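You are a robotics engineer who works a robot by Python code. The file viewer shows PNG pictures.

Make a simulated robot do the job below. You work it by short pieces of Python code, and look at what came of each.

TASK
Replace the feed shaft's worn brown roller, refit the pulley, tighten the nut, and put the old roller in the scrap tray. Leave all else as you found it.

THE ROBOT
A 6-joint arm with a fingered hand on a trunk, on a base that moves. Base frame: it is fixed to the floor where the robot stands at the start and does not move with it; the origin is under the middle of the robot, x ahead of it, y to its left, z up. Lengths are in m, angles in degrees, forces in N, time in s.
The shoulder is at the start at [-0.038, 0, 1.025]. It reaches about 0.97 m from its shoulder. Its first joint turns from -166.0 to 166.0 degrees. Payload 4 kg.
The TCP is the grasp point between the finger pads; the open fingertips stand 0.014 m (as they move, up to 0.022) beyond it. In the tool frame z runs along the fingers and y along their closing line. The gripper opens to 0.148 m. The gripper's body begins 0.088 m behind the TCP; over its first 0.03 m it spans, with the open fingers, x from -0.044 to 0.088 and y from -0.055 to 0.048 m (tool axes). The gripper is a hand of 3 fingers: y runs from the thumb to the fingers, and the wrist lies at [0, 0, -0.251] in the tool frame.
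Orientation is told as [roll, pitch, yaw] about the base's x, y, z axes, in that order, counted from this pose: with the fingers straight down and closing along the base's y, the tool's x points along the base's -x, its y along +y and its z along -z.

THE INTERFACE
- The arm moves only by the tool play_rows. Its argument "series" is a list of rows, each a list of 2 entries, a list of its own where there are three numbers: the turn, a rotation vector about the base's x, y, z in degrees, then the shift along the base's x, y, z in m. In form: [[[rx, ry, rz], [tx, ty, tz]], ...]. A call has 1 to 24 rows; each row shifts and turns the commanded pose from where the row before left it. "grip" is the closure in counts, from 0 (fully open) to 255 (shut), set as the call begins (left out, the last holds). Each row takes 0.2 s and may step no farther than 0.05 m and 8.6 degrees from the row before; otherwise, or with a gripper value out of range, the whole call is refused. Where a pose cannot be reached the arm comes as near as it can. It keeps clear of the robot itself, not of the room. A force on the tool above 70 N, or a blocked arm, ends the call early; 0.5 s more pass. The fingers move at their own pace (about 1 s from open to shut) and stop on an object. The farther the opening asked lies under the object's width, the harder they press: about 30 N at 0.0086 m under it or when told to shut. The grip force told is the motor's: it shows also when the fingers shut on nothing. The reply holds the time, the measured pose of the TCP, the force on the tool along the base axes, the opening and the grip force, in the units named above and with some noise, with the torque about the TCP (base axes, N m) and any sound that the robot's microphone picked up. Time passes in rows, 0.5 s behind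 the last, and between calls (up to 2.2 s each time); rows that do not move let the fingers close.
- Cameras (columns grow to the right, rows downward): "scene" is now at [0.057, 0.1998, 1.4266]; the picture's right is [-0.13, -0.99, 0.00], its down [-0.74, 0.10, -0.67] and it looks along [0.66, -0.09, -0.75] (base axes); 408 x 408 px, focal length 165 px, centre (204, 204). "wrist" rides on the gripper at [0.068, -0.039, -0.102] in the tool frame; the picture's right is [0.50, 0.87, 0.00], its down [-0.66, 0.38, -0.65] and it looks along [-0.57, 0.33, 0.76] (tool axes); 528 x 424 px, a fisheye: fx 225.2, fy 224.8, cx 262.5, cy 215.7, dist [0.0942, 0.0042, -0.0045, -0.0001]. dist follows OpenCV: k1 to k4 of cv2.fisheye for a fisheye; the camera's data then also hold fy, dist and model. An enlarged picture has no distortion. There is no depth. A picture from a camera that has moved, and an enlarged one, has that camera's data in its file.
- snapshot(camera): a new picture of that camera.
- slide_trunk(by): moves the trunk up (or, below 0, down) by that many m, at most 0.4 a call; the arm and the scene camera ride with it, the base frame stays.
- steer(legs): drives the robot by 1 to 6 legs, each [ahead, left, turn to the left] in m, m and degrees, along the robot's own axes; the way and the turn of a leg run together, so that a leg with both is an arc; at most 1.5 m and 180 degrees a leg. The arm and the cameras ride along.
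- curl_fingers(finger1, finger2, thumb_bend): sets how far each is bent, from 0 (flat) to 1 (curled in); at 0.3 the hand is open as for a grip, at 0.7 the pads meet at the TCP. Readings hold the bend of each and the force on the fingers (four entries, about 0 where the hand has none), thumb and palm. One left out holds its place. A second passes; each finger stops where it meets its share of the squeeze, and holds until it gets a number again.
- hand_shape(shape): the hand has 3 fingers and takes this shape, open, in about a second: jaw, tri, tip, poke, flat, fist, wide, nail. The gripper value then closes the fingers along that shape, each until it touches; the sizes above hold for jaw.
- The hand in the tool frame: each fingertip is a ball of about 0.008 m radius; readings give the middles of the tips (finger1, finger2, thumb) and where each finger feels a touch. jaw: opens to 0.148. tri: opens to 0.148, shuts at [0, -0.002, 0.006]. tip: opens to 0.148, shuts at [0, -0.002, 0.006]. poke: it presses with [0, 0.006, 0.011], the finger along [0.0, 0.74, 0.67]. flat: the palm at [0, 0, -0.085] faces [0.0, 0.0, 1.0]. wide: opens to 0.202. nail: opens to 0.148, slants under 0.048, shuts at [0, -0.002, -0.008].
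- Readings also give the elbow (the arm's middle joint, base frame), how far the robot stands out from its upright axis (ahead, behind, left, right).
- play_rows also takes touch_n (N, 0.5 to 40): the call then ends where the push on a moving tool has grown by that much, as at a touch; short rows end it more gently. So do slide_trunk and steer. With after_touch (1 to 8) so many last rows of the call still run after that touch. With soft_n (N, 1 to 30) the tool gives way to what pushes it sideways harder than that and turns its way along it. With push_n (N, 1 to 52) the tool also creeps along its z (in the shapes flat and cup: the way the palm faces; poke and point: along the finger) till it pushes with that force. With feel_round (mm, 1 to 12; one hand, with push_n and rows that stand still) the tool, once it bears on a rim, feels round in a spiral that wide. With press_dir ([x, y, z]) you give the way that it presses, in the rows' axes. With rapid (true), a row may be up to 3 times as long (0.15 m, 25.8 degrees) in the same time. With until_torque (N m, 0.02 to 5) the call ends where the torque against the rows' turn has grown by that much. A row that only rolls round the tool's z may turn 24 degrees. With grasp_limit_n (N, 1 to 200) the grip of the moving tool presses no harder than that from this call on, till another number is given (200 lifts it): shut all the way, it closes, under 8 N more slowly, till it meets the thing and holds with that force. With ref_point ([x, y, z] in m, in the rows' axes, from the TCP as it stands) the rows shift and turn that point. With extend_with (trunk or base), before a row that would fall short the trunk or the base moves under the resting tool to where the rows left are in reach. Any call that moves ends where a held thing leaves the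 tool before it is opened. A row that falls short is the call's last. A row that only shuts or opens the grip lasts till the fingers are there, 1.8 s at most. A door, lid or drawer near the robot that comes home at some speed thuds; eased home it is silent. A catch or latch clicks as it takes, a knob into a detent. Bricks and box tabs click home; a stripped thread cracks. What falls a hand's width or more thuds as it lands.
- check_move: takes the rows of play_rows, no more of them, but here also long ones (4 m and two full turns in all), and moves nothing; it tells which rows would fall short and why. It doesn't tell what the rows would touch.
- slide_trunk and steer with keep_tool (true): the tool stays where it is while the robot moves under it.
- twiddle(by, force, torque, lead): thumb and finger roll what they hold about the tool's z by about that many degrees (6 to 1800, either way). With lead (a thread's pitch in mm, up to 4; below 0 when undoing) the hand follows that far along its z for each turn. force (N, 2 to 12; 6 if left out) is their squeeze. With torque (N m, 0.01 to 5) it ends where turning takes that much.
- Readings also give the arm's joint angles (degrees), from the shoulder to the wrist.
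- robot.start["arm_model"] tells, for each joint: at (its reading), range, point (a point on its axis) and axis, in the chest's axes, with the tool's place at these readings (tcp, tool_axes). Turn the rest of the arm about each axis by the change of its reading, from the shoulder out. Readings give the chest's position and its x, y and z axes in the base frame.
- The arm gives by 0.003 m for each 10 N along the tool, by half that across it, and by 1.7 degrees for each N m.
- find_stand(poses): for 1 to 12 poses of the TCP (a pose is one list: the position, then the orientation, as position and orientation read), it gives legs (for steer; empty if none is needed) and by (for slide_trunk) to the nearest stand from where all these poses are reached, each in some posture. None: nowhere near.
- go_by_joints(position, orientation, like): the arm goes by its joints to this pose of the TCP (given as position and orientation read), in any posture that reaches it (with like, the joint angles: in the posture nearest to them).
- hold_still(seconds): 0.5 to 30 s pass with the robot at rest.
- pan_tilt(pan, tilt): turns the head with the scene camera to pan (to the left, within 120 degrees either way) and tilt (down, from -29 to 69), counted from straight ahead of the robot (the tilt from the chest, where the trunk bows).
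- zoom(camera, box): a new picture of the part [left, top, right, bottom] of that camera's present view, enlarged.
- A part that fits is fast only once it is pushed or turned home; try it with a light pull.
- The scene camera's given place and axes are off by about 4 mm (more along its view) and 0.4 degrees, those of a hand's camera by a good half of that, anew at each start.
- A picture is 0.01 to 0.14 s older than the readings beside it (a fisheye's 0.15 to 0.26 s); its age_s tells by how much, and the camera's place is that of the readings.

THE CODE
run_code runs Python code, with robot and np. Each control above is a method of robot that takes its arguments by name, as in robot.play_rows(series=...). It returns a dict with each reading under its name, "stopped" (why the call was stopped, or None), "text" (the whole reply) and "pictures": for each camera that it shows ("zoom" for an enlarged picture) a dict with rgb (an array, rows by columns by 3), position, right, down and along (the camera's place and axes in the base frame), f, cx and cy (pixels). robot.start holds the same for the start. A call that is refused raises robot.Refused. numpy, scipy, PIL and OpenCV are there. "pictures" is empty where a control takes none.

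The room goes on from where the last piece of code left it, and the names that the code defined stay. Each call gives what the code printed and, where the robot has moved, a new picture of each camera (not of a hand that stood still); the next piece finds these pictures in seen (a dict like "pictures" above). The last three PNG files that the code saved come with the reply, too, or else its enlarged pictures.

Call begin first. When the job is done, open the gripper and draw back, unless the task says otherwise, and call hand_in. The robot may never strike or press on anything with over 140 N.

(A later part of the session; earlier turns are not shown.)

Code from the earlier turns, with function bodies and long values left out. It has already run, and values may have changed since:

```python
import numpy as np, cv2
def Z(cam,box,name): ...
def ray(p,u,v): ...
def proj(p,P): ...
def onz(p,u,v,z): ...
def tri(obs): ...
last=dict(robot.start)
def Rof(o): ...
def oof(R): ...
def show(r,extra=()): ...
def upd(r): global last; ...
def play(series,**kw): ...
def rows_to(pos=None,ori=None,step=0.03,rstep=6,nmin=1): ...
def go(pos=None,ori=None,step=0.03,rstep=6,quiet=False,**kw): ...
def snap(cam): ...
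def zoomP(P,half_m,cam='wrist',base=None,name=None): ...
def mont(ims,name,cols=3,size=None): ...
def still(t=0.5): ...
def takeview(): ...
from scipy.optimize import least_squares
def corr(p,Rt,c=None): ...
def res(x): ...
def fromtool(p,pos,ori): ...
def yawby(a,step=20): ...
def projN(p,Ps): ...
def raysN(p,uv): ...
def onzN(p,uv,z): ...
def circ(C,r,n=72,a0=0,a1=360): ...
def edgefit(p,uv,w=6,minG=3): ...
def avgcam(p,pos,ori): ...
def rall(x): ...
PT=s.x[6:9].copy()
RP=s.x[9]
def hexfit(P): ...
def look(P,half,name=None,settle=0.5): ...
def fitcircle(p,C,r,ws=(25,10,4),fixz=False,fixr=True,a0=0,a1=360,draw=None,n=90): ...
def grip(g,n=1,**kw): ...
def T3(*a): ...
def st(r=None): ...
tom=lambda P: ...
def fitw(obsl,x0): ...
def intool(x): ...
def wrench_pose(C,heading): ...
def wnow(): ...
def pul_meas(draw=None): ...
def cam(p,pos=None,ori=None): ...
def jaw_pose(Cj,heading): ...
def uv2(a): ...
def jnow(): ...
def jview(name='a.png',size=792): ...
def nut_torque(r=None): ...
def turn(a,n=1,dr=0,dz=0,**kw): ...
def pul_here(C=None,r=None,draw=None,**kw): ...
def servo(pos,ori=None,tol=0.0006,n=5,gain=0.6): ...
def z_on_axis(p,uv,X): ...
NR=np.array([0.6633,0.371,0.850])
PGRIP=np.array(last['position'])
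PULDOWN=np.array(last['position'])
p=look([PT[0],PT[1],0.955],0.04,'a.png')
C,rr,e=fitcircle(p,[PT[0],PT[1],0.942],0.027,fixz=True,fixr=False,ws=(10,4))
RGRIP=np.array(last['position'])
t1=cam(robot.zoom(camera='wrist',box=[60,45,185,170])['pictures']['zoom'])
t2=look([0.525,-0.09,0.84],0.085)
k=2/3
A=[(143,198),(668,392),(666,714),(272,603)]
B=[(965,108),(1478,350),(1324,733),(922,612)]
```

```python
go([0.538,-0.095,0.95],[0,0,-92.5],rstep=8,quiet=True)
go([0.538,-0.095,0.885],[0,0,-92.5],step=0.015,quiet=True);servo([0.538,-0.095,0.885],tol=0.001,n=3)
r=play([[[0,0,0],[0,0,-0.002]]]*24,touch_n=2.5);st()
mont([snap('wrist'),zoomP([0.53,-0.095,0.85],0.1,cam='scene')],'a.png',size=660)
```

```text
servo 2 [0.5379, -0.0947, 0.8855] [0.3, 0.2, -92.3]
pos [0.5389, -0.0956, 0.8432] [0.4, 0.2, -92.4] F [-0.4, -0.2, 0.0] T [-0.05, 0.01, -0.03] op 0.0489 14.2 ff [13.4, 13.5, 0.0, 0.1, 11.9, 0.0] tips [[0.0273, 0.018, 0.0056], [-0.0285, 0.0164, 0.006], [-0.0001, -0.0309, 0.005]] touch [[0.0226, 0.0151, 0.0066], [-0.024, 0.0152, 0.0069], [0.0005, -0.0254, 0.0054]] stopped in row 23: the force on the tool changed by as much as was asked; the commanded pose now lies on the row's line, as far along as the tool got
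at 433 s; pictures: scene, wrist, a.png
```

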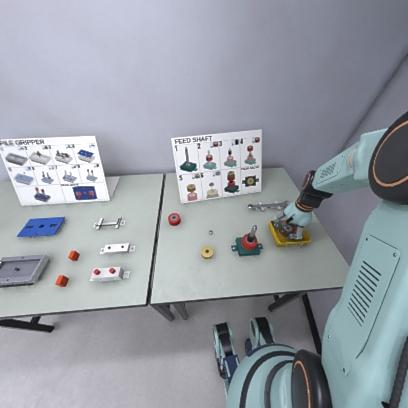

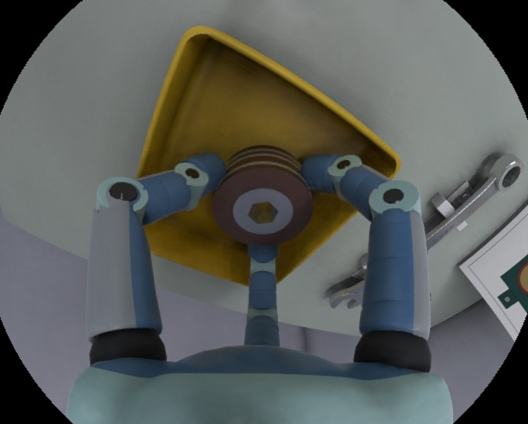

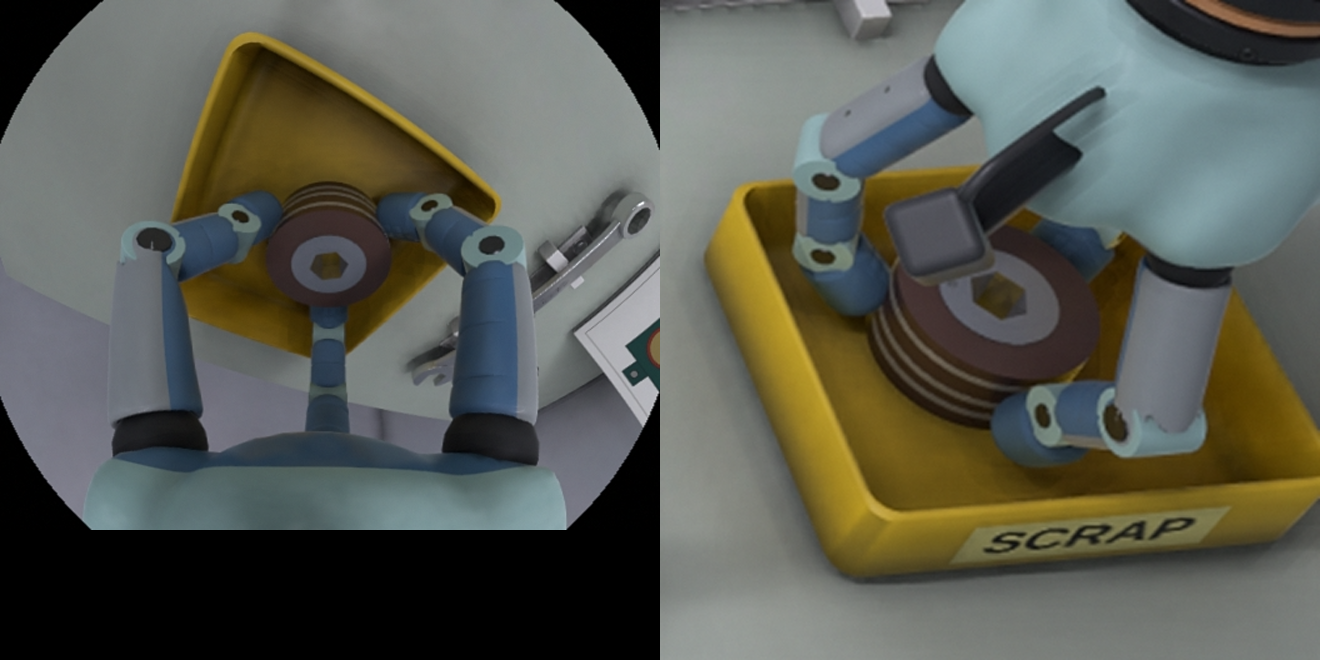

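```python
grip(150);st()
r=play([[[0,0,0],[0,0,0.005]]]*12,touch_n=4);st()
go([0.538,-0.095,1.03],None,quiet=True)
go([PT[0],PT[1],1.03],[0,0,-14],rstep=8,grip=115,quiet=True)
go([PT[0],PT[1],1.01],[0,0,-14],quiet=True)
sh1=look([PT[0],PT[1],0.96],0.022)
go([PT[0],PT[1],1.01],[0,0,-134],rstep=8,quiet=True)
sh2=look([PT[0],PT[1],0.96],0.022)
mont([sh1,sh2],'a.png',size=792)
```

```text
pos [0.5387, -0.0955, 0.8432] [0.2, 0.2, -92.4] F [0.11, -0.33, 0.22] T [0.0, -0.03, 0.03] op 0.0621 0.0 ff [0.0, 0.0, 0.1, 0.0, 0.0, 0.0] tips [[0.0331, 0.02, 0.0063], [-0.0334, 0.02, 0.0046], [0.0008, -0.0382, 0.006]] touch None None
pos [0.5379, -0.0949, 0.9038] [0.4, 0.2, -92.5] F [0.0, -0.2, 0.1] T [-0.02, 0.0, -0.01] op 0.0619 0.0 ff [0.0, 0.0, 0.1, 0.0, 0.0, 0.0] tips [[0.0331, 0.02, 0.0063], [-0.0322, 0.0189, 0.0058], [0.0004, -0.0389, 0.0059]] touch None None
at 446 s; pictures: scene, wrist, a.png
```

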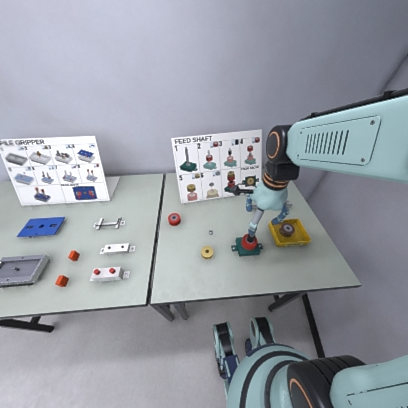

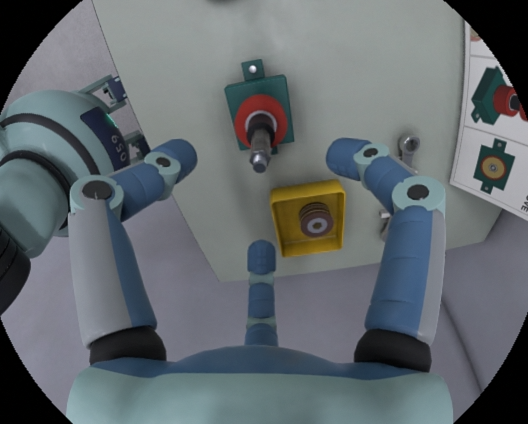

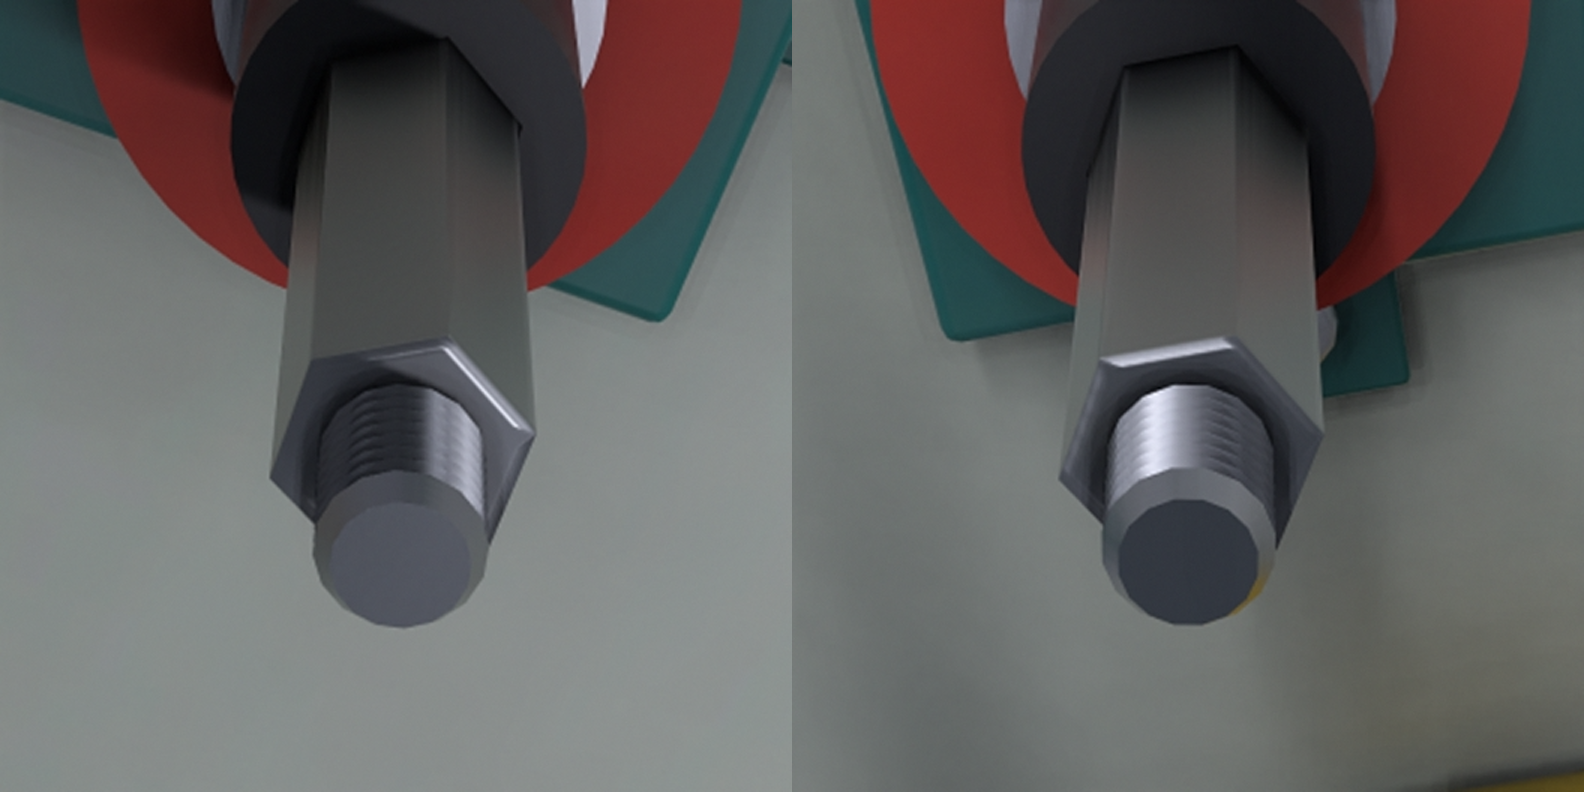

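```python
k=2/3
for q,pts,stud in ((sh1,[(310,361),(448,337),(536,434),(270,477)],(401,564)),(sh2,np.array([(1100,360),(1237,336),(1324,433),(1059,479)])-[792,0],(1188-792,562))):
    S=onz(q,stud[0]*k,stud[1]*k,0.9767)
    for z in (0.963,0.9645):
        V=onzN(q,np.array(pts)*k,z);cc=(V[2]+V[3])/2;d=V-cc
        print(S,cc,np.linalg.norm(d,axis=1),np.degrees(np.arctan2(d[:,1],d[:,0]))%60)
YR=-14-(56.7-19.9-60)
go([0.60,0.28,1.03],[0,0,-60],rstep=8,quiet=True)
go([0.6635,0.3705,0.93],[0,0,9],rstep=8,quiet=True)
go([0.6635,0.3705,0.88],[0,0,9],quiet=True)
ims=[];p=look(NR,0.04);C,rr,e=fitcircle(p,NR,0.027,fixz=True,fixr=False,draw=ims);print(C,rr,e,YR)
go([C[0],C[1],0.848],[0,0,9],step=0.01,quiet=True);servo([C[0],C[1],0.8405],[0,0,9])
r=grip(255,n=4,grasp_limit_n=18);st()
ims.append(look(NR,0.04));mont(ims,'a.png',size=660)
```

```text
[0.4946 0.0888 0.9767] [0.495  0.0889 0.963 ] [0.0081 0.008  0.0081 0.0081] [57.7294 56.5486 56.2067 56.2067]
[0.4946 0.0888 0.9767] [0.4943 0.0887 0.9645] [0.008  0.0079 0.008  0.008 ] [57.7294 56.5486 56.2067 56.2067]
[0.4933 0.0873 0.9767] [0.4932 0.0869 0.963 ] [0.008  0.008  0.0081 0.0081] [57.1186 56.3152 56.8611 56.8611]
[0.4933 0.0873 0.9767] [0.4934 0.0876 0.9645] [0.008  0.0079 0.008  0.008 ] [57.1186 56.3152 56.8611 56.8611]
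[0.6629 0.3691 0.85  ] 0.02658986146732718 0.006077523175732069 9.199999999999996
servo 4 [0.6634, 0.3685, 0.841] [-0.1, 0.0, 9.0]
pos [0.6634, 0.3685, 0.8407] [-0.1, 0.0, 9.0] F [-0.1, 0.07, 0.23] T [0.0, 0.0, 0.01] op 0.0502 18.3 ff [16.4, 15.8, 0.0, 0.1, 15.3, 0.1] tips [[0.0274, 0.0161, 0.0059], [-0.0291, 0.0168, 0.0048], [0.0, -0.0304, 0.006]] touch [[0.0225, 0.0132, 0.0063], [-0.0244, 0.0124, 0.005], [-0.0003, -0.0264, 0.005]] None
at 459 s; pictures: scene, wrist, a.png
```

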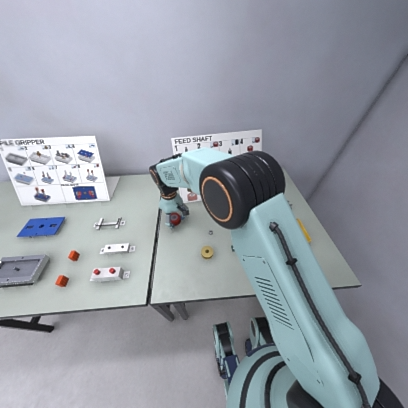

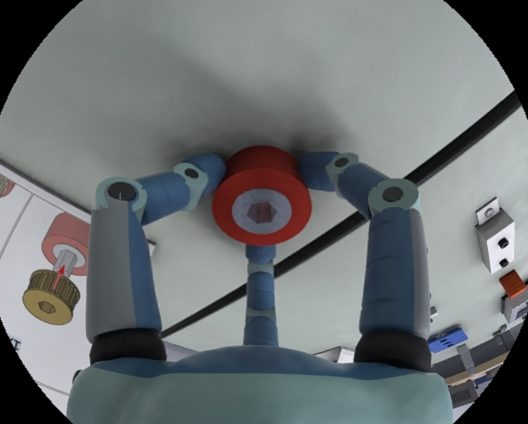

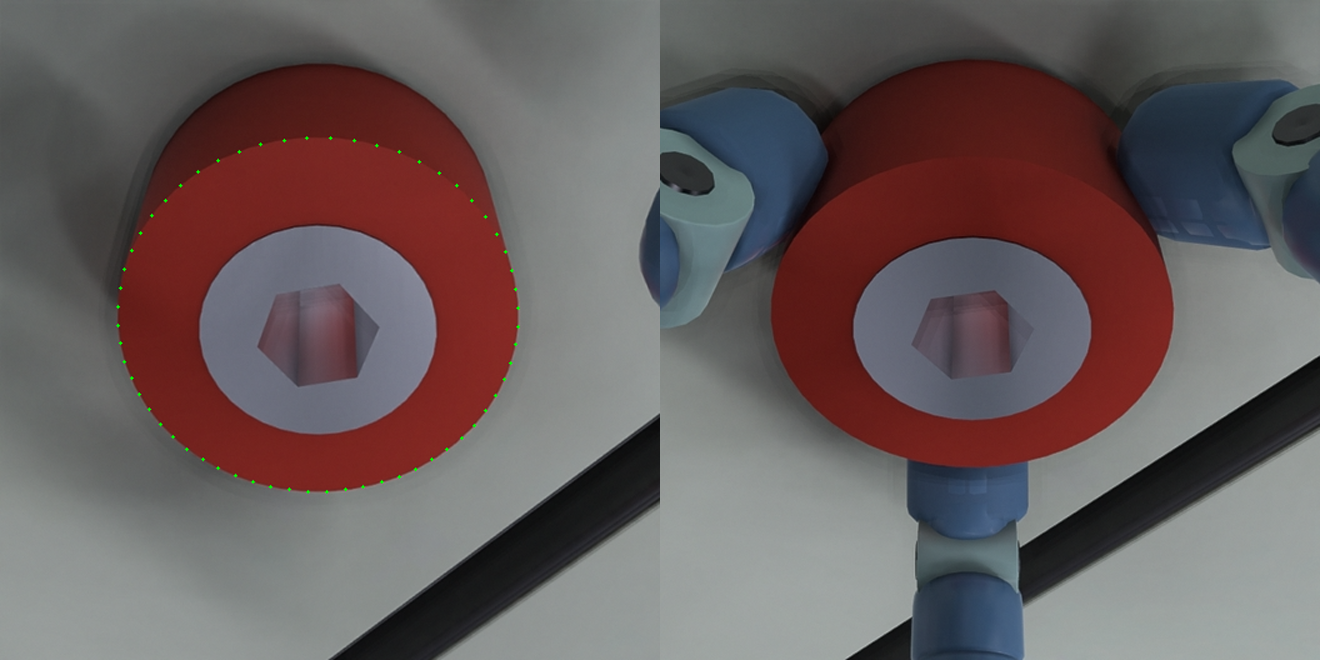

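```python
play([[[0,0,0],[0,0,0.008]]]*5)
go([0.64,0.34,1.03],None,step=0.02,quiet=True)
go([PT[0],PT[1],1.03],[0,0,-14.2],step=0.02,quiet=True)
go([PT[0],PT[1],1.003],[0,0,-14.2],step=0.01,quiet=True);servo([PT[0],PT[1],1.003],[0,0,-14.2])
still();st()
ims=[];p=look(np.array(last['position'])+[0,0,0.009],0.035,settle=0)
C,rr,e=fitcircle(p,np.array(last['position'])+[0,0,0.009],0.0268,draw=ims);print(C-last['position'],rr,e)
pb=look([PT[0],PT[1],0.885],0.05,settle=0);ims.append(pb)
mont(ims,'a.png',size=792)
```

```text
servo 4 [0.4922, 0.0879, 1.0025] [0.0, -0.2, -14.4]
pos [0.4921, 0.0879, 1.0026] [0.0, -0.2, -14.4] F [-0.25, 0.18, -0.59] T [-0.01, -0.02, 0.0] op 0.05 17.9 ff [15.9, 16.6, 0.0, 0.0, 14.6, 0.1] tips [[0.0274, 0.0161, 0.0059], [-0.0293, 0.0164, 0.0055], [0.0, -0.0304, 0.006]] touch [[0.0225, 0.0137, 0.0061], [-0.0247, 0.0141, 0.0054], [-0.0001, -0.0262, 0.0054]] None
[0.0013 0.0007 0.0101] 0.0268 0.05956741878609777
at 471 s; pictures: scene, wrist, a.png
```

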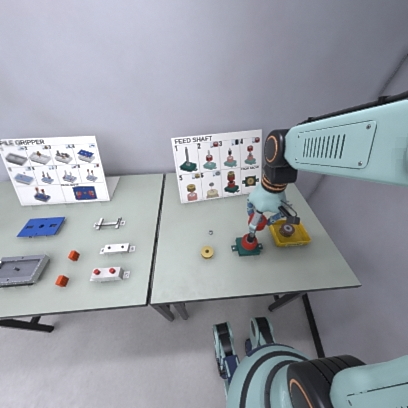

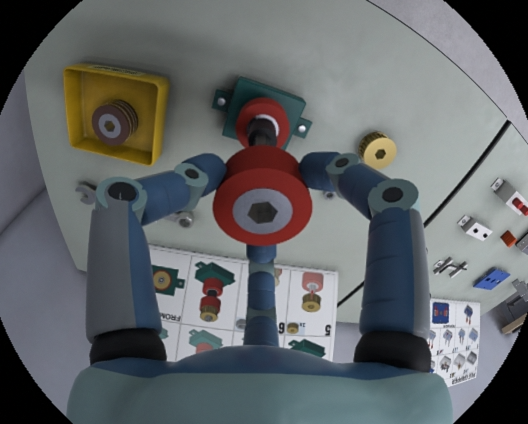

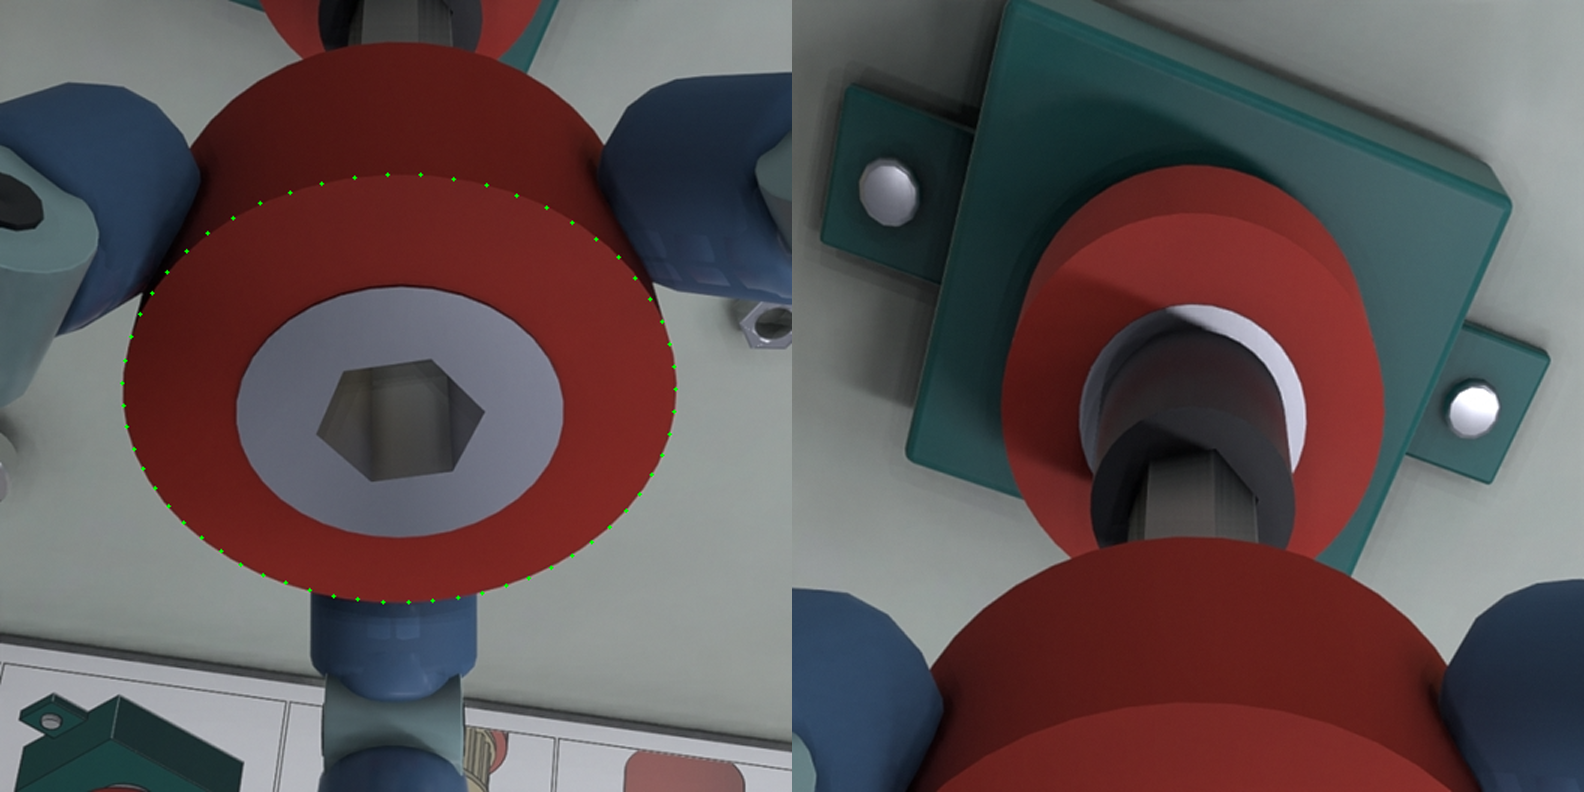

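```python
k=2/3
print(hexfit(onzN(p,np.array([(344,371),(432,359),(485,412),(453,470),(372,482),(316,433)])*k,C[2]+0.0003)))
# camera-side direction for visible arcs
def camang():
    d=cam(snap('wrist'))['position']-np.array(last['position']);return np.degrees(np.arctan2(d[1],d[0]))
ca=camang();ims=[]
def arcfit(p,C,r,a0,a1,ws=(12,5,3),draw=None,freez=False):
    C=np.array(C,float)
    for w in ws:
        uv=projN(p,circ(C,r,80,a0,a1))-0.5
        e=edgefit(p,np.r_[uv],w=w)[1:-1]
        t=least_squares(lambda y:np.r_[np.linalg.norm(onzN(p,e,y[2])[:,:2]-y[:2],axis=1)-r,(1e-3 if freez else 10)*(y[2]-C[2])],C,loss='cauchy',f_scale=1.5e-4,x_scale=1e-3);C=t.x
    if draw is not None:
        im=p['rgb'].copy()
        for u in e: cv2.circle(im,(int(u[0]),int(u[1])),1,(0,255,0),-1)
        draw.append(im)
    return C,np.median(np.abs(t.fun))*1000
print('lower',arcfit(pb,[PT[0],PT[1],0.885],0.0268,ca-125,ca+125,draw=ims),arcfit(pb,[PT[0],PT[1],0.885],0.0268,ca-125,ca+125,freez=True))
print('held bottom',arcfit(p,C-[0,0,0.0275],0.0268,ca-45,ca+45,draw=ims),'top',C)
print('hub',fitcircle(p,C+[0,0,0.0003],0.0155,fixz=True,fixr=False,draw=ims))
mont(ims,'a.png',size=528)
```

```text
(array([0.4935, 0.0887, 1.013 ]), np.float64(0.008349131155280643), np.float64(55.54711120712768))
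lower (array([0.493 , 0.0885, 0.885 ]), np.float64(0.0474447195581984)) (array([0.4928, 0.0885, 0.8859]), np.float64(0.006137104019320744))
held bottom (array([0.4936, 0.0886, 0.9852]), np.float64(0.003332138533217871)) top [0.4934 0.0886 1.0127]
hub (array([0.4936, 0.0887, 1.013 ]), np.float64(0.0159212123637418), np.float64(0.040217088556693606))
at 471 s; pictures: a.png
```

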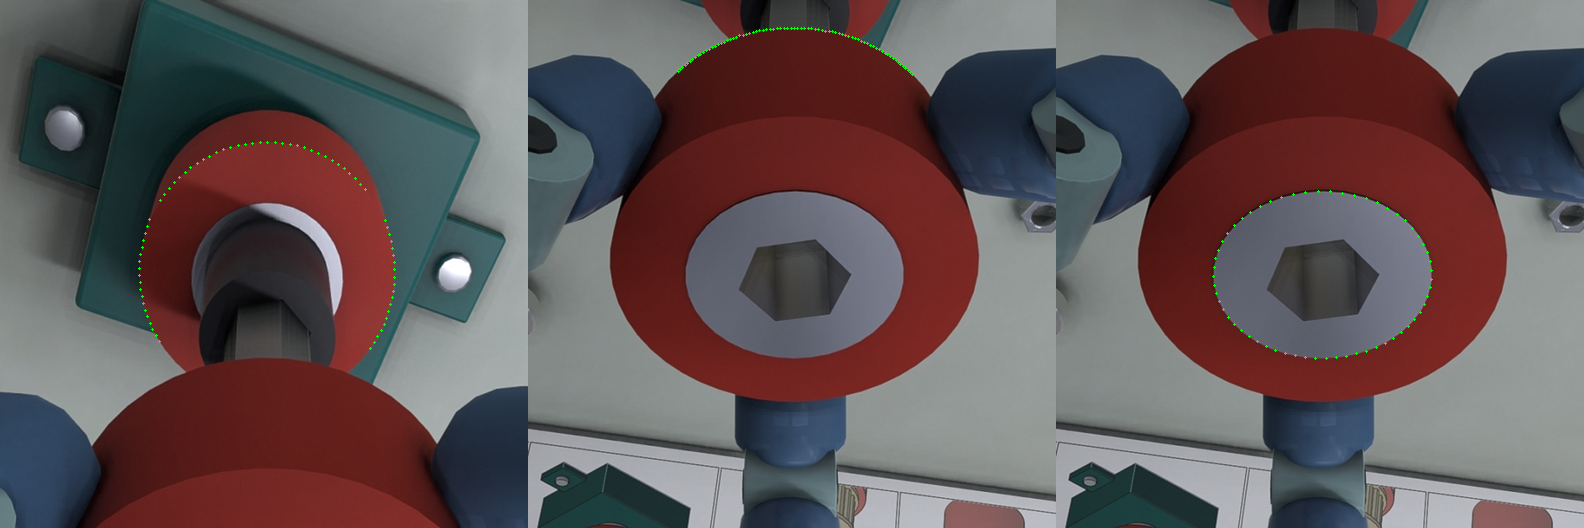

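```python
Rt=Rof(last['orientation']);hb=Rt.T@(np.array([0.4936,0.0886,0.9852])-last['position'])
def held_bottom(): return np.array(last['position'])+Rof(last['orientation'])@hb
def shaft_err(C0=None,r=0.0268,span=110,draw=None):
    C0=np.array([PT[0],PT[1],0.8855]) if C0 is None else C0
    pb=look(C0,0.045);X,e=arcfit(pb,C0,r,ca-span,ca+span,draw=draw);return (X-held_bottom())[:2],e
play([[[0,0,1.1],[-0.0004,0,0]]])
r=play([[[0,0,0],[0,0,-0.002]]]*9,touch_n=3);st()
ims=[]
for i in range(4):
    d,e=shaft_err(draw=ims,span=95);print(d*1000,e,held_bottom(),last['orientation'],last.get('mean force'))
    if np.linalg.norm(d)<0.00035: break
    play([[[0,0,0],np.r_[d*0.5,0]]])
mont(ims[-1:],'a.png',size=528)
```

```text
pos [0.4934, 0.0886, 0.9845] [0.0, -0.2, -13.3] F [0.1, 0.1, -0.4] T [-0.05, 0.02, 0.0] op 0.05 18.1 ff [15.8, 16.6, 0.0, 0.0, 14.7, 0.0] tips [[0.0274, 0.0161, 0.0059], [-0.0293, 0.0164, 0.0055], [0.0, -0.0304, 0.006]] touch [[0.0224, 0.0145, 0.0058], [-0.0252, 0.0144, 0.0051], [0.0002, -0.0264, 0.0053]] None
[-1.08   -1.0631] 0.0024886850226064905 [0.4949 0.0893 0.9668] [0.0, -0.2, -13.3] [-0.16, 0.17, -0.77]
[ 0.0578 -0.2318] 0.038464441465376614 [0.4935 0.0877 0.9667] [0.0, -0.2, -13.3] [-0.22, 0.06, -1.07]
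at 475 s; pictures: scene, wrist, a.png
```

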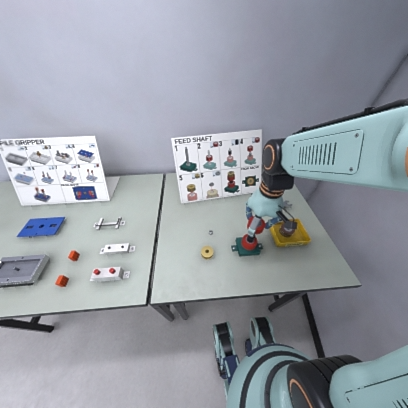

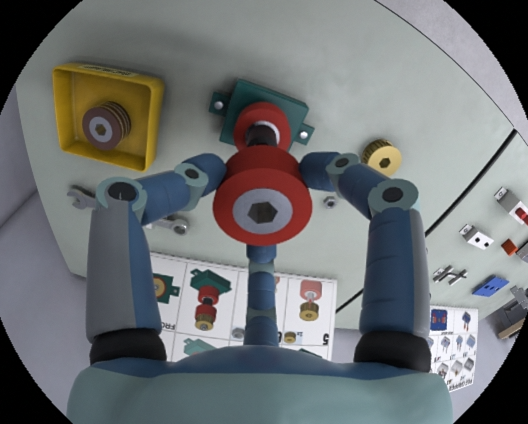

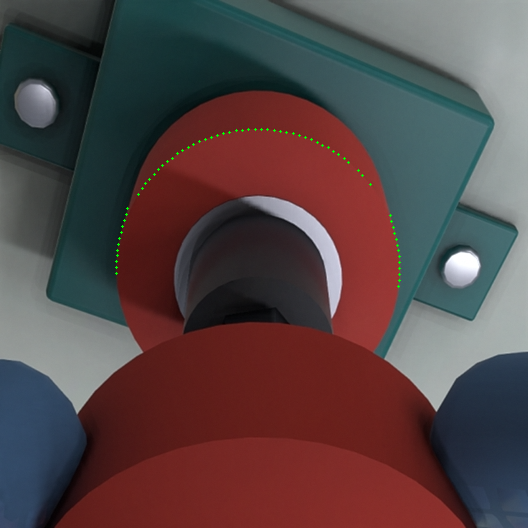

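```python
r=play([[[0,0,0],[0,0,-0.001]]]*14,touch_n=4);st();print(held_bottom())
d,e=shaft_err(span=70);print(d*1000);st()
```

```text
pos [0.4913, 0.088, 0.9722] [0.1, -0.2, -13.3] F [-0.6, 0.4, 0.0] T [0.01, 0.06, -0.01] op 0.0504 18.6 ff [17.2, 16.7, 0.0, 0.0, 14.9, 0.1] tips [[0.0274, 0.0161, 0.0059], [-0.0274, 0.0172, 0.0053], [0.0, -0.0304, 0.006]] touch [[0.0233, 0.0138, 0.0057], [-0.0239, 0.0141, 0.005], [0.0003, -0.0262, 0.0046]] None
[0.4928 0.0888 0.9548]
[-0.1055  0.5077]
pos [0.4913, 0.0881, 0.9721] [0.1, -0.2, -13.3] F [-0.37, 0.54, -0.69] T [-0.01, -0.01, 0.02] op 0.0501 18.4 ff [16.2, 16.7, 0.0, 0.1, 14.7, 0.0] tips [[0.0274, 0.0161, 0.0059], [-0.0291, 0.0159, 0.005], [0.0, -0.0304, 0.006]] touch [[0.0232, 0.0142, 0.0063], [-0.0244, 0.0141, 0.005], [0.0001, -0.0263, 0.0042]] None
at 478 s; pictures: scene, wrist, 651_zoom.png
```

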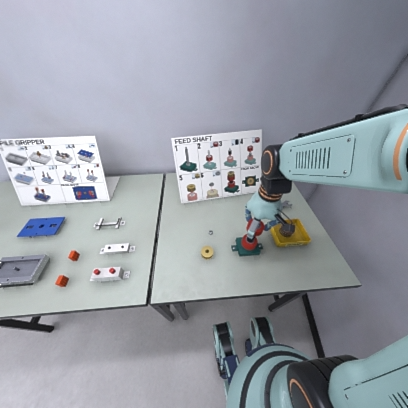

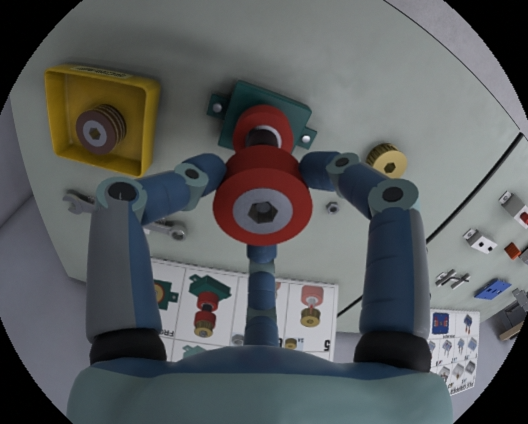

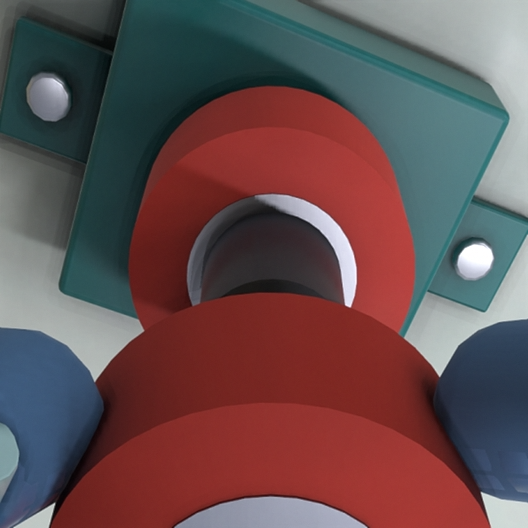

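```python
r=play([[[0,0,0],[0,0,-0.002]]]*24,touch_n=5);st();print(held_bottom(),RGRIP)
still();st()
mont([look([PT[0],PT[1],0.945],0.04,settle=0),zoomP([PT[0],PT[1],0.92],0.08,cam='scene')],'a.png',size=660)
```

```text
pos [0.4921, 0.0866, 0.9325] [0.0, -0.2, -13.3] F [0.7, -0.1, 2.4] T [0.02, 0.0, 0.01] op 0.0499 17.3 ff [17.2, 17.2, 0.0, 0.0, 15.8, 0.0] tips [[0.0274, 0.0161, 0.0059], [-0.0291, 0.0159, 0.005], [0.0, -0.0304, 0.006]] touch [[0.023, 0.0136, 0.0058], [-0.0253, 0.0147, 0.0053], [-0.0001, -0.0256, 0.0049]] stopped in row 21: the force on the tool changed by as much as was asked; the commanded pose now lies on the row's line, as far along as the tool got
[0.4936 0.0873 0.9151] [0.4934 0.0878 0.9316]
pos [0.4921, 0.0866, 0.9325] [0.0, -0.2, -13.3] F [-0.11, 0.09, 1.77] T [-0.02, -0.01, 0.04] op 0.0499 17.8 ff [17.4, 17.0, 0.1, 0.1, 15.9, 0.1] tips [[0.0274, 0.0161, 0.0059], [-0.0291, 0.0159, 0.005], [0.0, -0.0304, 0.006]] touch [[0.0233, 0.0146, 0.0064], [-0.0253, 0.0144, 0.0049], [-0.0004, -0.026, 0.0044]] None
at 484 s; pictures: scene, wrist, a.png
```

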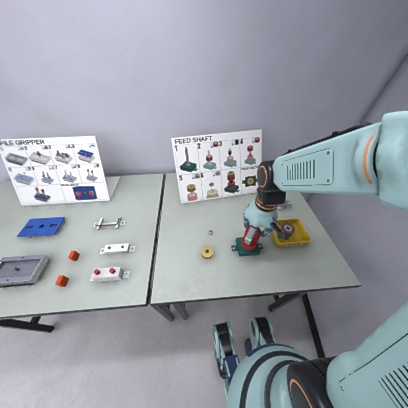

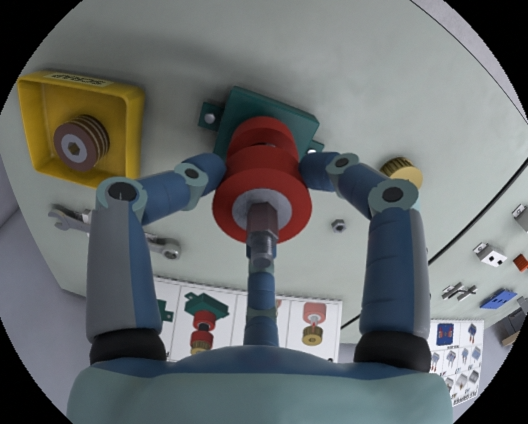

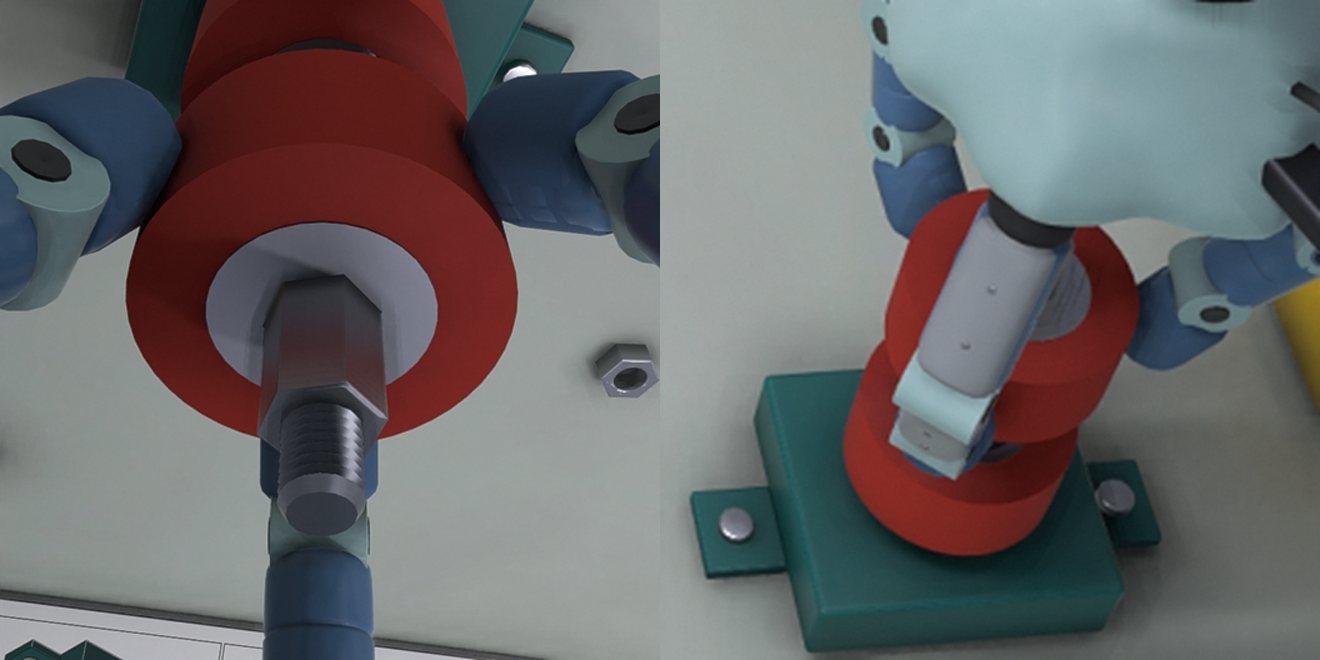

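```python
grip(150);grip(125)
play([[[0,0,0],[0,0,0.01]]]*9,touch_n=4)
ims=[];p=look([PT[0],PT[1],0.942],0.04);RT,rr,e=fitcircle(p,[PT[0],PT[1],0.942],0.0268,draw=ims);print('roller top',RT,e)
go([PULDOWN[0],PULDOWN[1],1.02],[0,0,-14],quiet=True)
go([PULDOWN[0],PULDOWN[1],0.88],[0,0,-14],quiet=True,grip=135)
p=look([PULDOWN[0],PULDOWN[1],0.845],0.036);C,rr,e=fitcircle(p,[PULDOWN[0],PULDOWN[1],0.845],RP,draw=ims);print('pulley',C,e)
go([C[0],C[1],0.845],[0,0,-14],step=0.01,quiet=True);servo([C[0],C[1],0.8368],[0,0,-14])
r=grip(255,n=4,grasp_limit_n=18);st()
play([[[0,0,0],[0,0,0.008]]]*5)
go([C[0],C[1],1.03],None,step=0.02,quiet=True)
go([PT[0],PT[1],1.03],[0,0,-14],step=0.02,quiet=True)
go([PT[0],PT[1],1.003],[0,0,-14],step=0.01,quiet=True);servo([PT[0],PT[1],1.003],[0,0,-14],tol=0.001)
still();st()
p=look(np.array(last['position'])+[0,0,0.008],0.032,settle=0)
C,rr,e=fitcircle(p,np.array(last['position'])+[0,0,0.008],RP,draw=ims);print(C-last['position'],rr,e)
mont(ims[:2],'a.png');mont(ims[2:],'b.png',size=792)
```

```text
roller top [0.493  0.0878 0.9441] 0.010916510031343252
pulley [0.4893 0.2497 0.8453] 0.028591406185916185
servo 4 [0.4894, 0.2498, 0.8372] [-0.1, 0.0, -14.2]
pos [0.4894, 0.2498, 0.837] [-0.1, 0.0, -14.2] F [-0.02, -0.12, 0.15] T [-0.02, 0.0, -0.01] op 0.0403 17.6 ff [14.6, 15.9, 0.1, 0.0, 16.1, 0.1] tips [[0.0242, 0.0138, 0.0047], [-0.0236, 0.0152, 0.0051], [0.0001, -0.0271, 0.0069]] touch [[0.0201, 0.0118, 0.0048], [-0.0216, 0.0128, 0.0064], [-0.0006, -0.0226, 0.0068]] None
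servo 2 [0.4932, 0.0885, 1.0026] [-0.1, 0.1, -14.2]
pos [0.4933, 0.0885, 1.0027] [-0.1, 0.1, -14.2] F [-0.33, 0.11, -0.71] T [-0.01, -0.01, -0.03] op 0.0398 18.0 ff [15.8, 17.1, 0.0, 0.0, 17.5, 0.0] tips [[0.0242, 0.0138, 0.0047], [-0.0254, 0.0152, 0.0059], [0.0008, -0.0263, 0.0056]] touch [[0.02, 0.0127, 0.0046], [-0.0198, 0.0117, 0.0061], [0.0001, -0.0219, 0.006]] None
[0.0011 0.001  0.008 ] 0.023364363004616688 0.06392802708373585
at 508 s; pictures: scene, wrist, a.png, b.png
```

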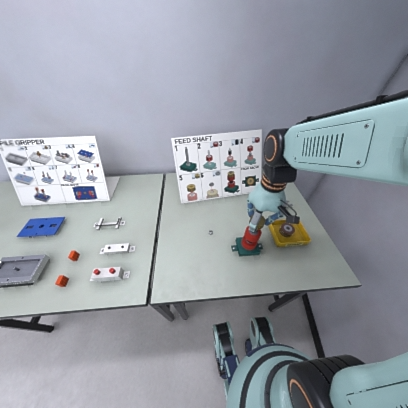

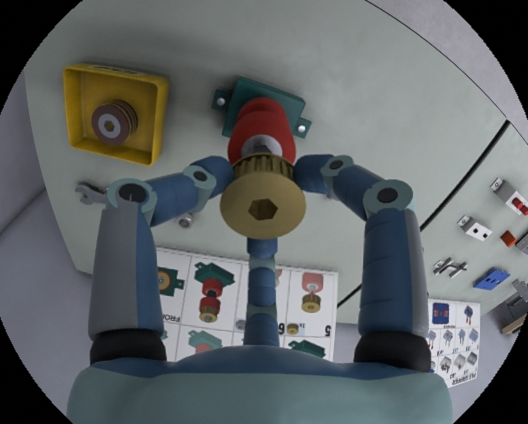

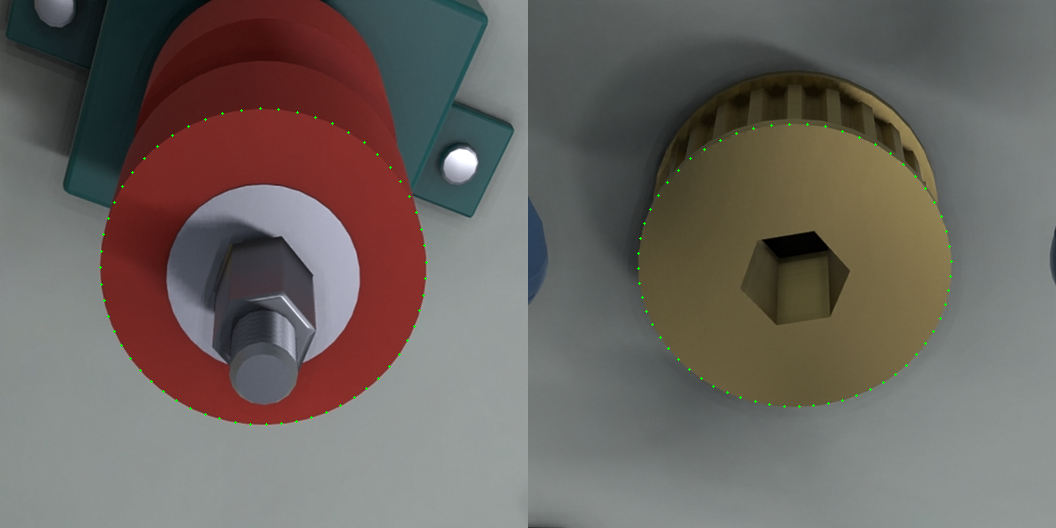

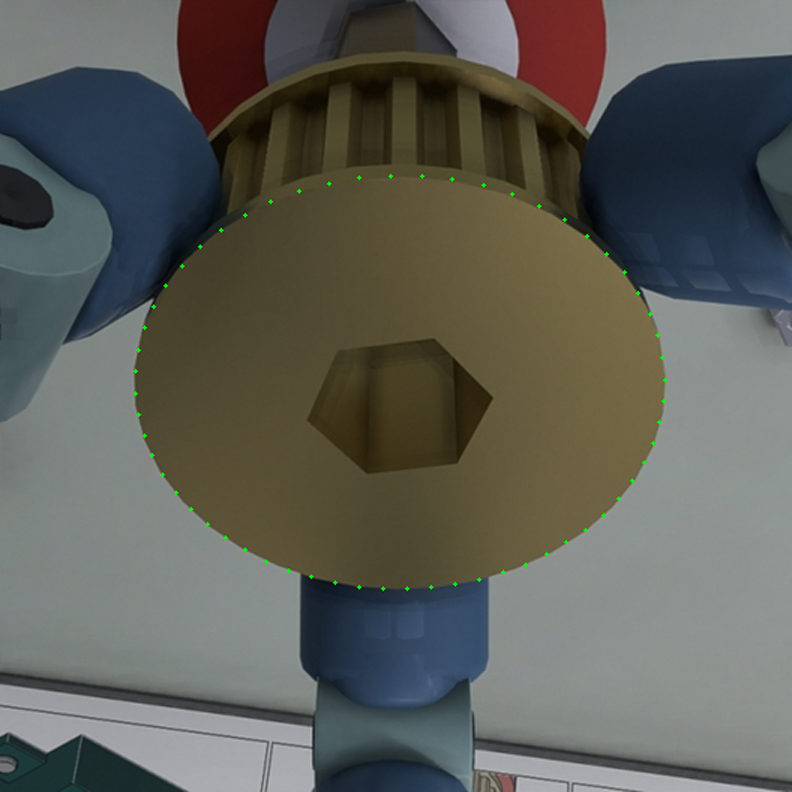

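```python
hx=hexfit(onzN(p,np.array([(338,350),(434,338),(493,398),(458,463),(368,474),(306,417)])*2/3,C[2]));print(hx,C)
ims=[];B,e=arcfit(p,C-[0,0,0.023],RP,ca-45,ca+45,draw=ims);print('bottom',B,e)
hb=Rof(last['orientation']).T@(np.r_[0.5*(B[:2]+C[:2]),B[2]]-last['position'])
RT0=np.array([PT[0],PT[1],0.9438])
d,e=shaft_err(RT0,span=100,draw=ims);print(d*1000,e)
play([[[0,0,56.7-hx[2]],np.r_[d*0.5,0]]])
r=play([[[0,0,0],[0,0,-0.002]]]*10,touch_n=3);st()
for i in range(5):
    d,e=shaft_err(RT0,draw=ims,span=75);print(d*1000,e,held_bottom(),last['orientation'],last.get('mean force'))
    if np.linalg.norm(d)<0.00035: break
    play([[[0,0,0],np.r_[d*0.5,0]]])
mont([ims[0],ims[1],ims[-1]],'a.png',size=528)
```

```text
(array([0.4944, 0.0894, 1.0107]), np.float64(0.008368448197755656), np.float64(54.89078790408284)) [0.4944 0.0895 1.0107]
bottom [0.4956 0.0899 0.9877] 0.0731625238236961
[-1.9525 -1.5148] 0.04706815998027809
pos [0.4946, 0.0871, 0.9812] [-0.1, 0.0, -12.5] F [-0.7, 0.8, -1.0] T [-0.02, 0.0, 0.03] op 0.0398 17.7 ff [15.8, 17.2, 0.0, 0.1, 17.5, 0.1] tips [[0.0242, 0.0138, 0.0047], [-0.0252, 0.0138, 0.0061], [0.0008, -0.0263, 0.0056]] touch [[0.0198, 0.0121, 0.005], [-0.0203, 0.0117, 0.0059], [-0.0005, -0.022, 0.0063]] None
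[-1.6573  0.1724] 0.039361453031693666 [0.4961 0.0883 0.9664] [-0.1, 0.0, -12.5] [-0.16, -0.45, -0.83]
[-0.6378  0.0502] 0.0024491090621463207 [0.4947 0.0877 0.9665] [-0.1, 0.0, -12.5] [0.39, 0.3, -0.8]
[-0.8603 -0.0283] 0.036521012566525374 [0.4949 0.0889 0.9666] [-0.1, 0.0, -12.5] [0.33, -0.21, -1.02]
[ 0.1236 -0.17  ] 0.04113263053252478 [0.4937 0.0882 0.9675] [-0.1, 0.0, -12.5] [-0.33, -0.04, -0.84]
at 515 s; pictures: scene, wrist, a.png
```

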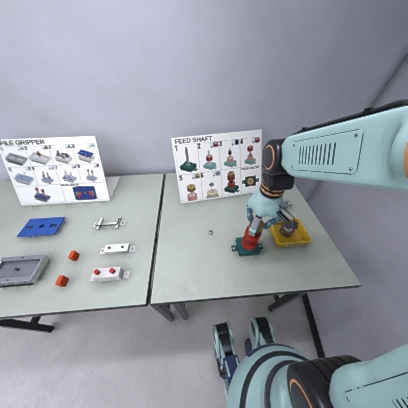

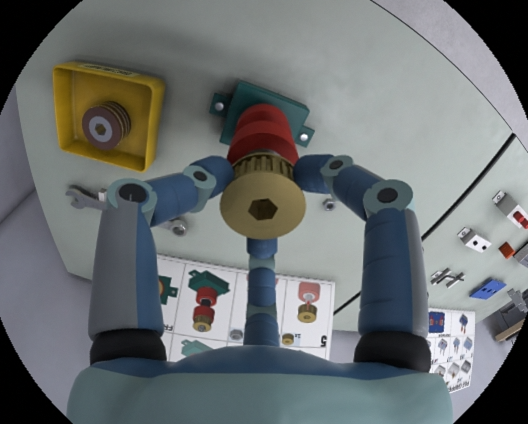

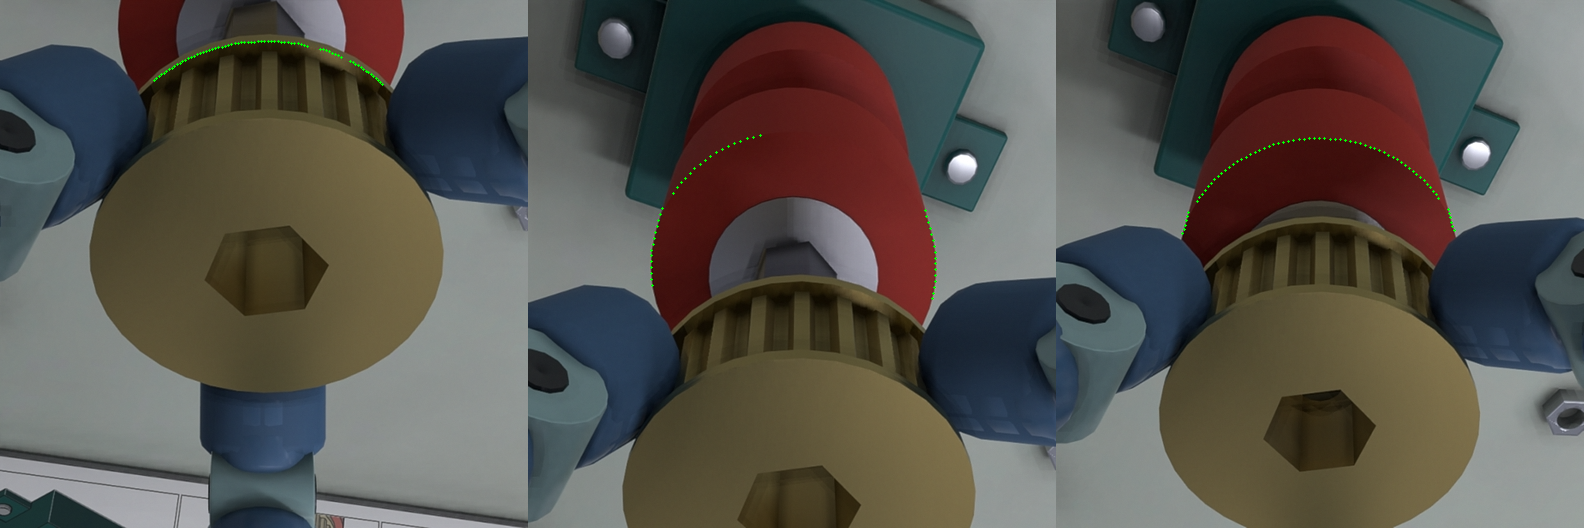

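```python
play([[[0,0,0],[0.0004,0,0]]])
r=play([[[0,0,0],[0,0,-0.001]]]*14,touch_n=4);st();print(held_bottom())
```

```text
pos [0.4928, 0.0869, 0.9723] [0.0, 0.0, -12.5] F [1.5, 0.6, 0.1] T [-0.02, 0.01, -0.02] op 0.0399 18.1 ff [16.4, 18.5, 0.0, 0.1, 17.6, 0.0] tips [[0.0242, 0.0138, 0.0047], [-0.0244, 0.0143, 0.0048], [0.0008, -0.0263, 0.0056]] touch [[0.0203, 0.012, 0.0041], [-0.0206, 0.0123, 0.005], [0.0002, -0.0217, 0.0059]] stopped in row 12: the force on the tool changed by as much as was asked; the commanded pose now lies on the row's line, as far along as the tool got
[0.4945 0.0881 0.9573]
at 518 s; pictures: scene, wrist
```

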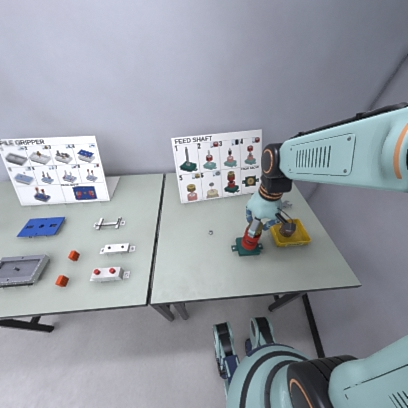

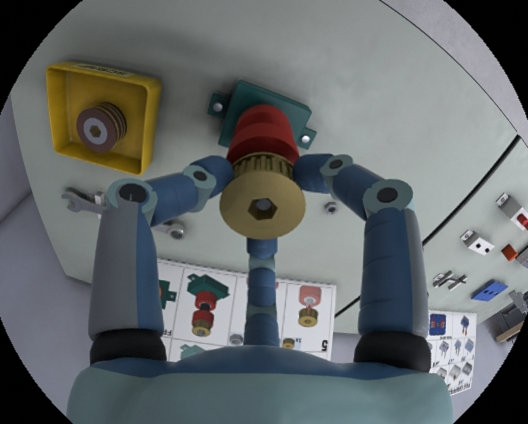

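```python
play([[[0,0,0],[0.0004,0.0002,0]]]);st()
r=play([[[0,0,0],[0,0,-0.001]]]*20,touch_n=6);st();print(held_bottom(),PGRIP)
still();st()
mont([look([PT[0],PT[1],0.966],0.035,settle=0),zoomP([PT[0],PT[1],0.94],0.06,cam='scene')],'a.png',size=660)
```

```text
pos [0.4928, 0.0869, 0.9723] [0.0, 0.0, -12.5] F [1.7, 0.7, 0.7] T [0.02, -0.01, -0.04] op 0.0398 18.0 ff [16.1, 18.5, 0.1, 0.1, 17.5, 0.0] tips [[0.0242, 0.0138, 0.0047], [-0.0238, 0.0142, 0.006], [0.0008, -0.0263, 0.0056]] touch [[0.0202, 0.0124, 0.0046], [-0.0197, 0.0123, 0.0061], [0.0004, -0.0221, 0.0056]] None
pos [0.4926, 0.0873, 0.9574] [-0.1, 0.0, -12.5] F [0.1, 0.9, 1.1] T [-0.02, 0.03, 0.02] op 0.0393 17.5 ff [16.5, 18.6, 0.1, 0.0, 17.7, 0.0] tips [[0.0242, 0.0138, 0.0047], [-0.0238, 0.0142, 0.006], [0.0008, -0.0263, 0.0056]] touch [[0.0192, 0.0123, 0.0051], [-0.0201, 0.0123, 0.0058], [0.0005, -0.0219, 0.0062]] stopped in row 20: the force on the tool changed by as much as was asked; the commanded pose now lies on the row's line, as far along as the tool got
[0.4943 0.0885 0.9424] [0.4943 0.0896 0.9583]
pos [0.4927, 0.087, 0.9575] [-0.1, 0.0, -12.5] F [0.57, 1.79, 0.12] T [-0.02, 0.02, -0.02] op 0.0392 17.8 ff [16.5, 18.4, 0.1, 0.1, 17.2, 0.0] tips [[0.0239, 0.0143, 0.0062], [-0.0237, 0.0148, 0.006], [0.0001, -0.0253, 0.0058]] touch [[0.02, 0.0119, 0.0062], [-0.0201, 0.0128, 0.0058], [-0.0003, -0.0215, 0.0067]] None
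at 524 s; pictures: scene, wrist, a.png
```

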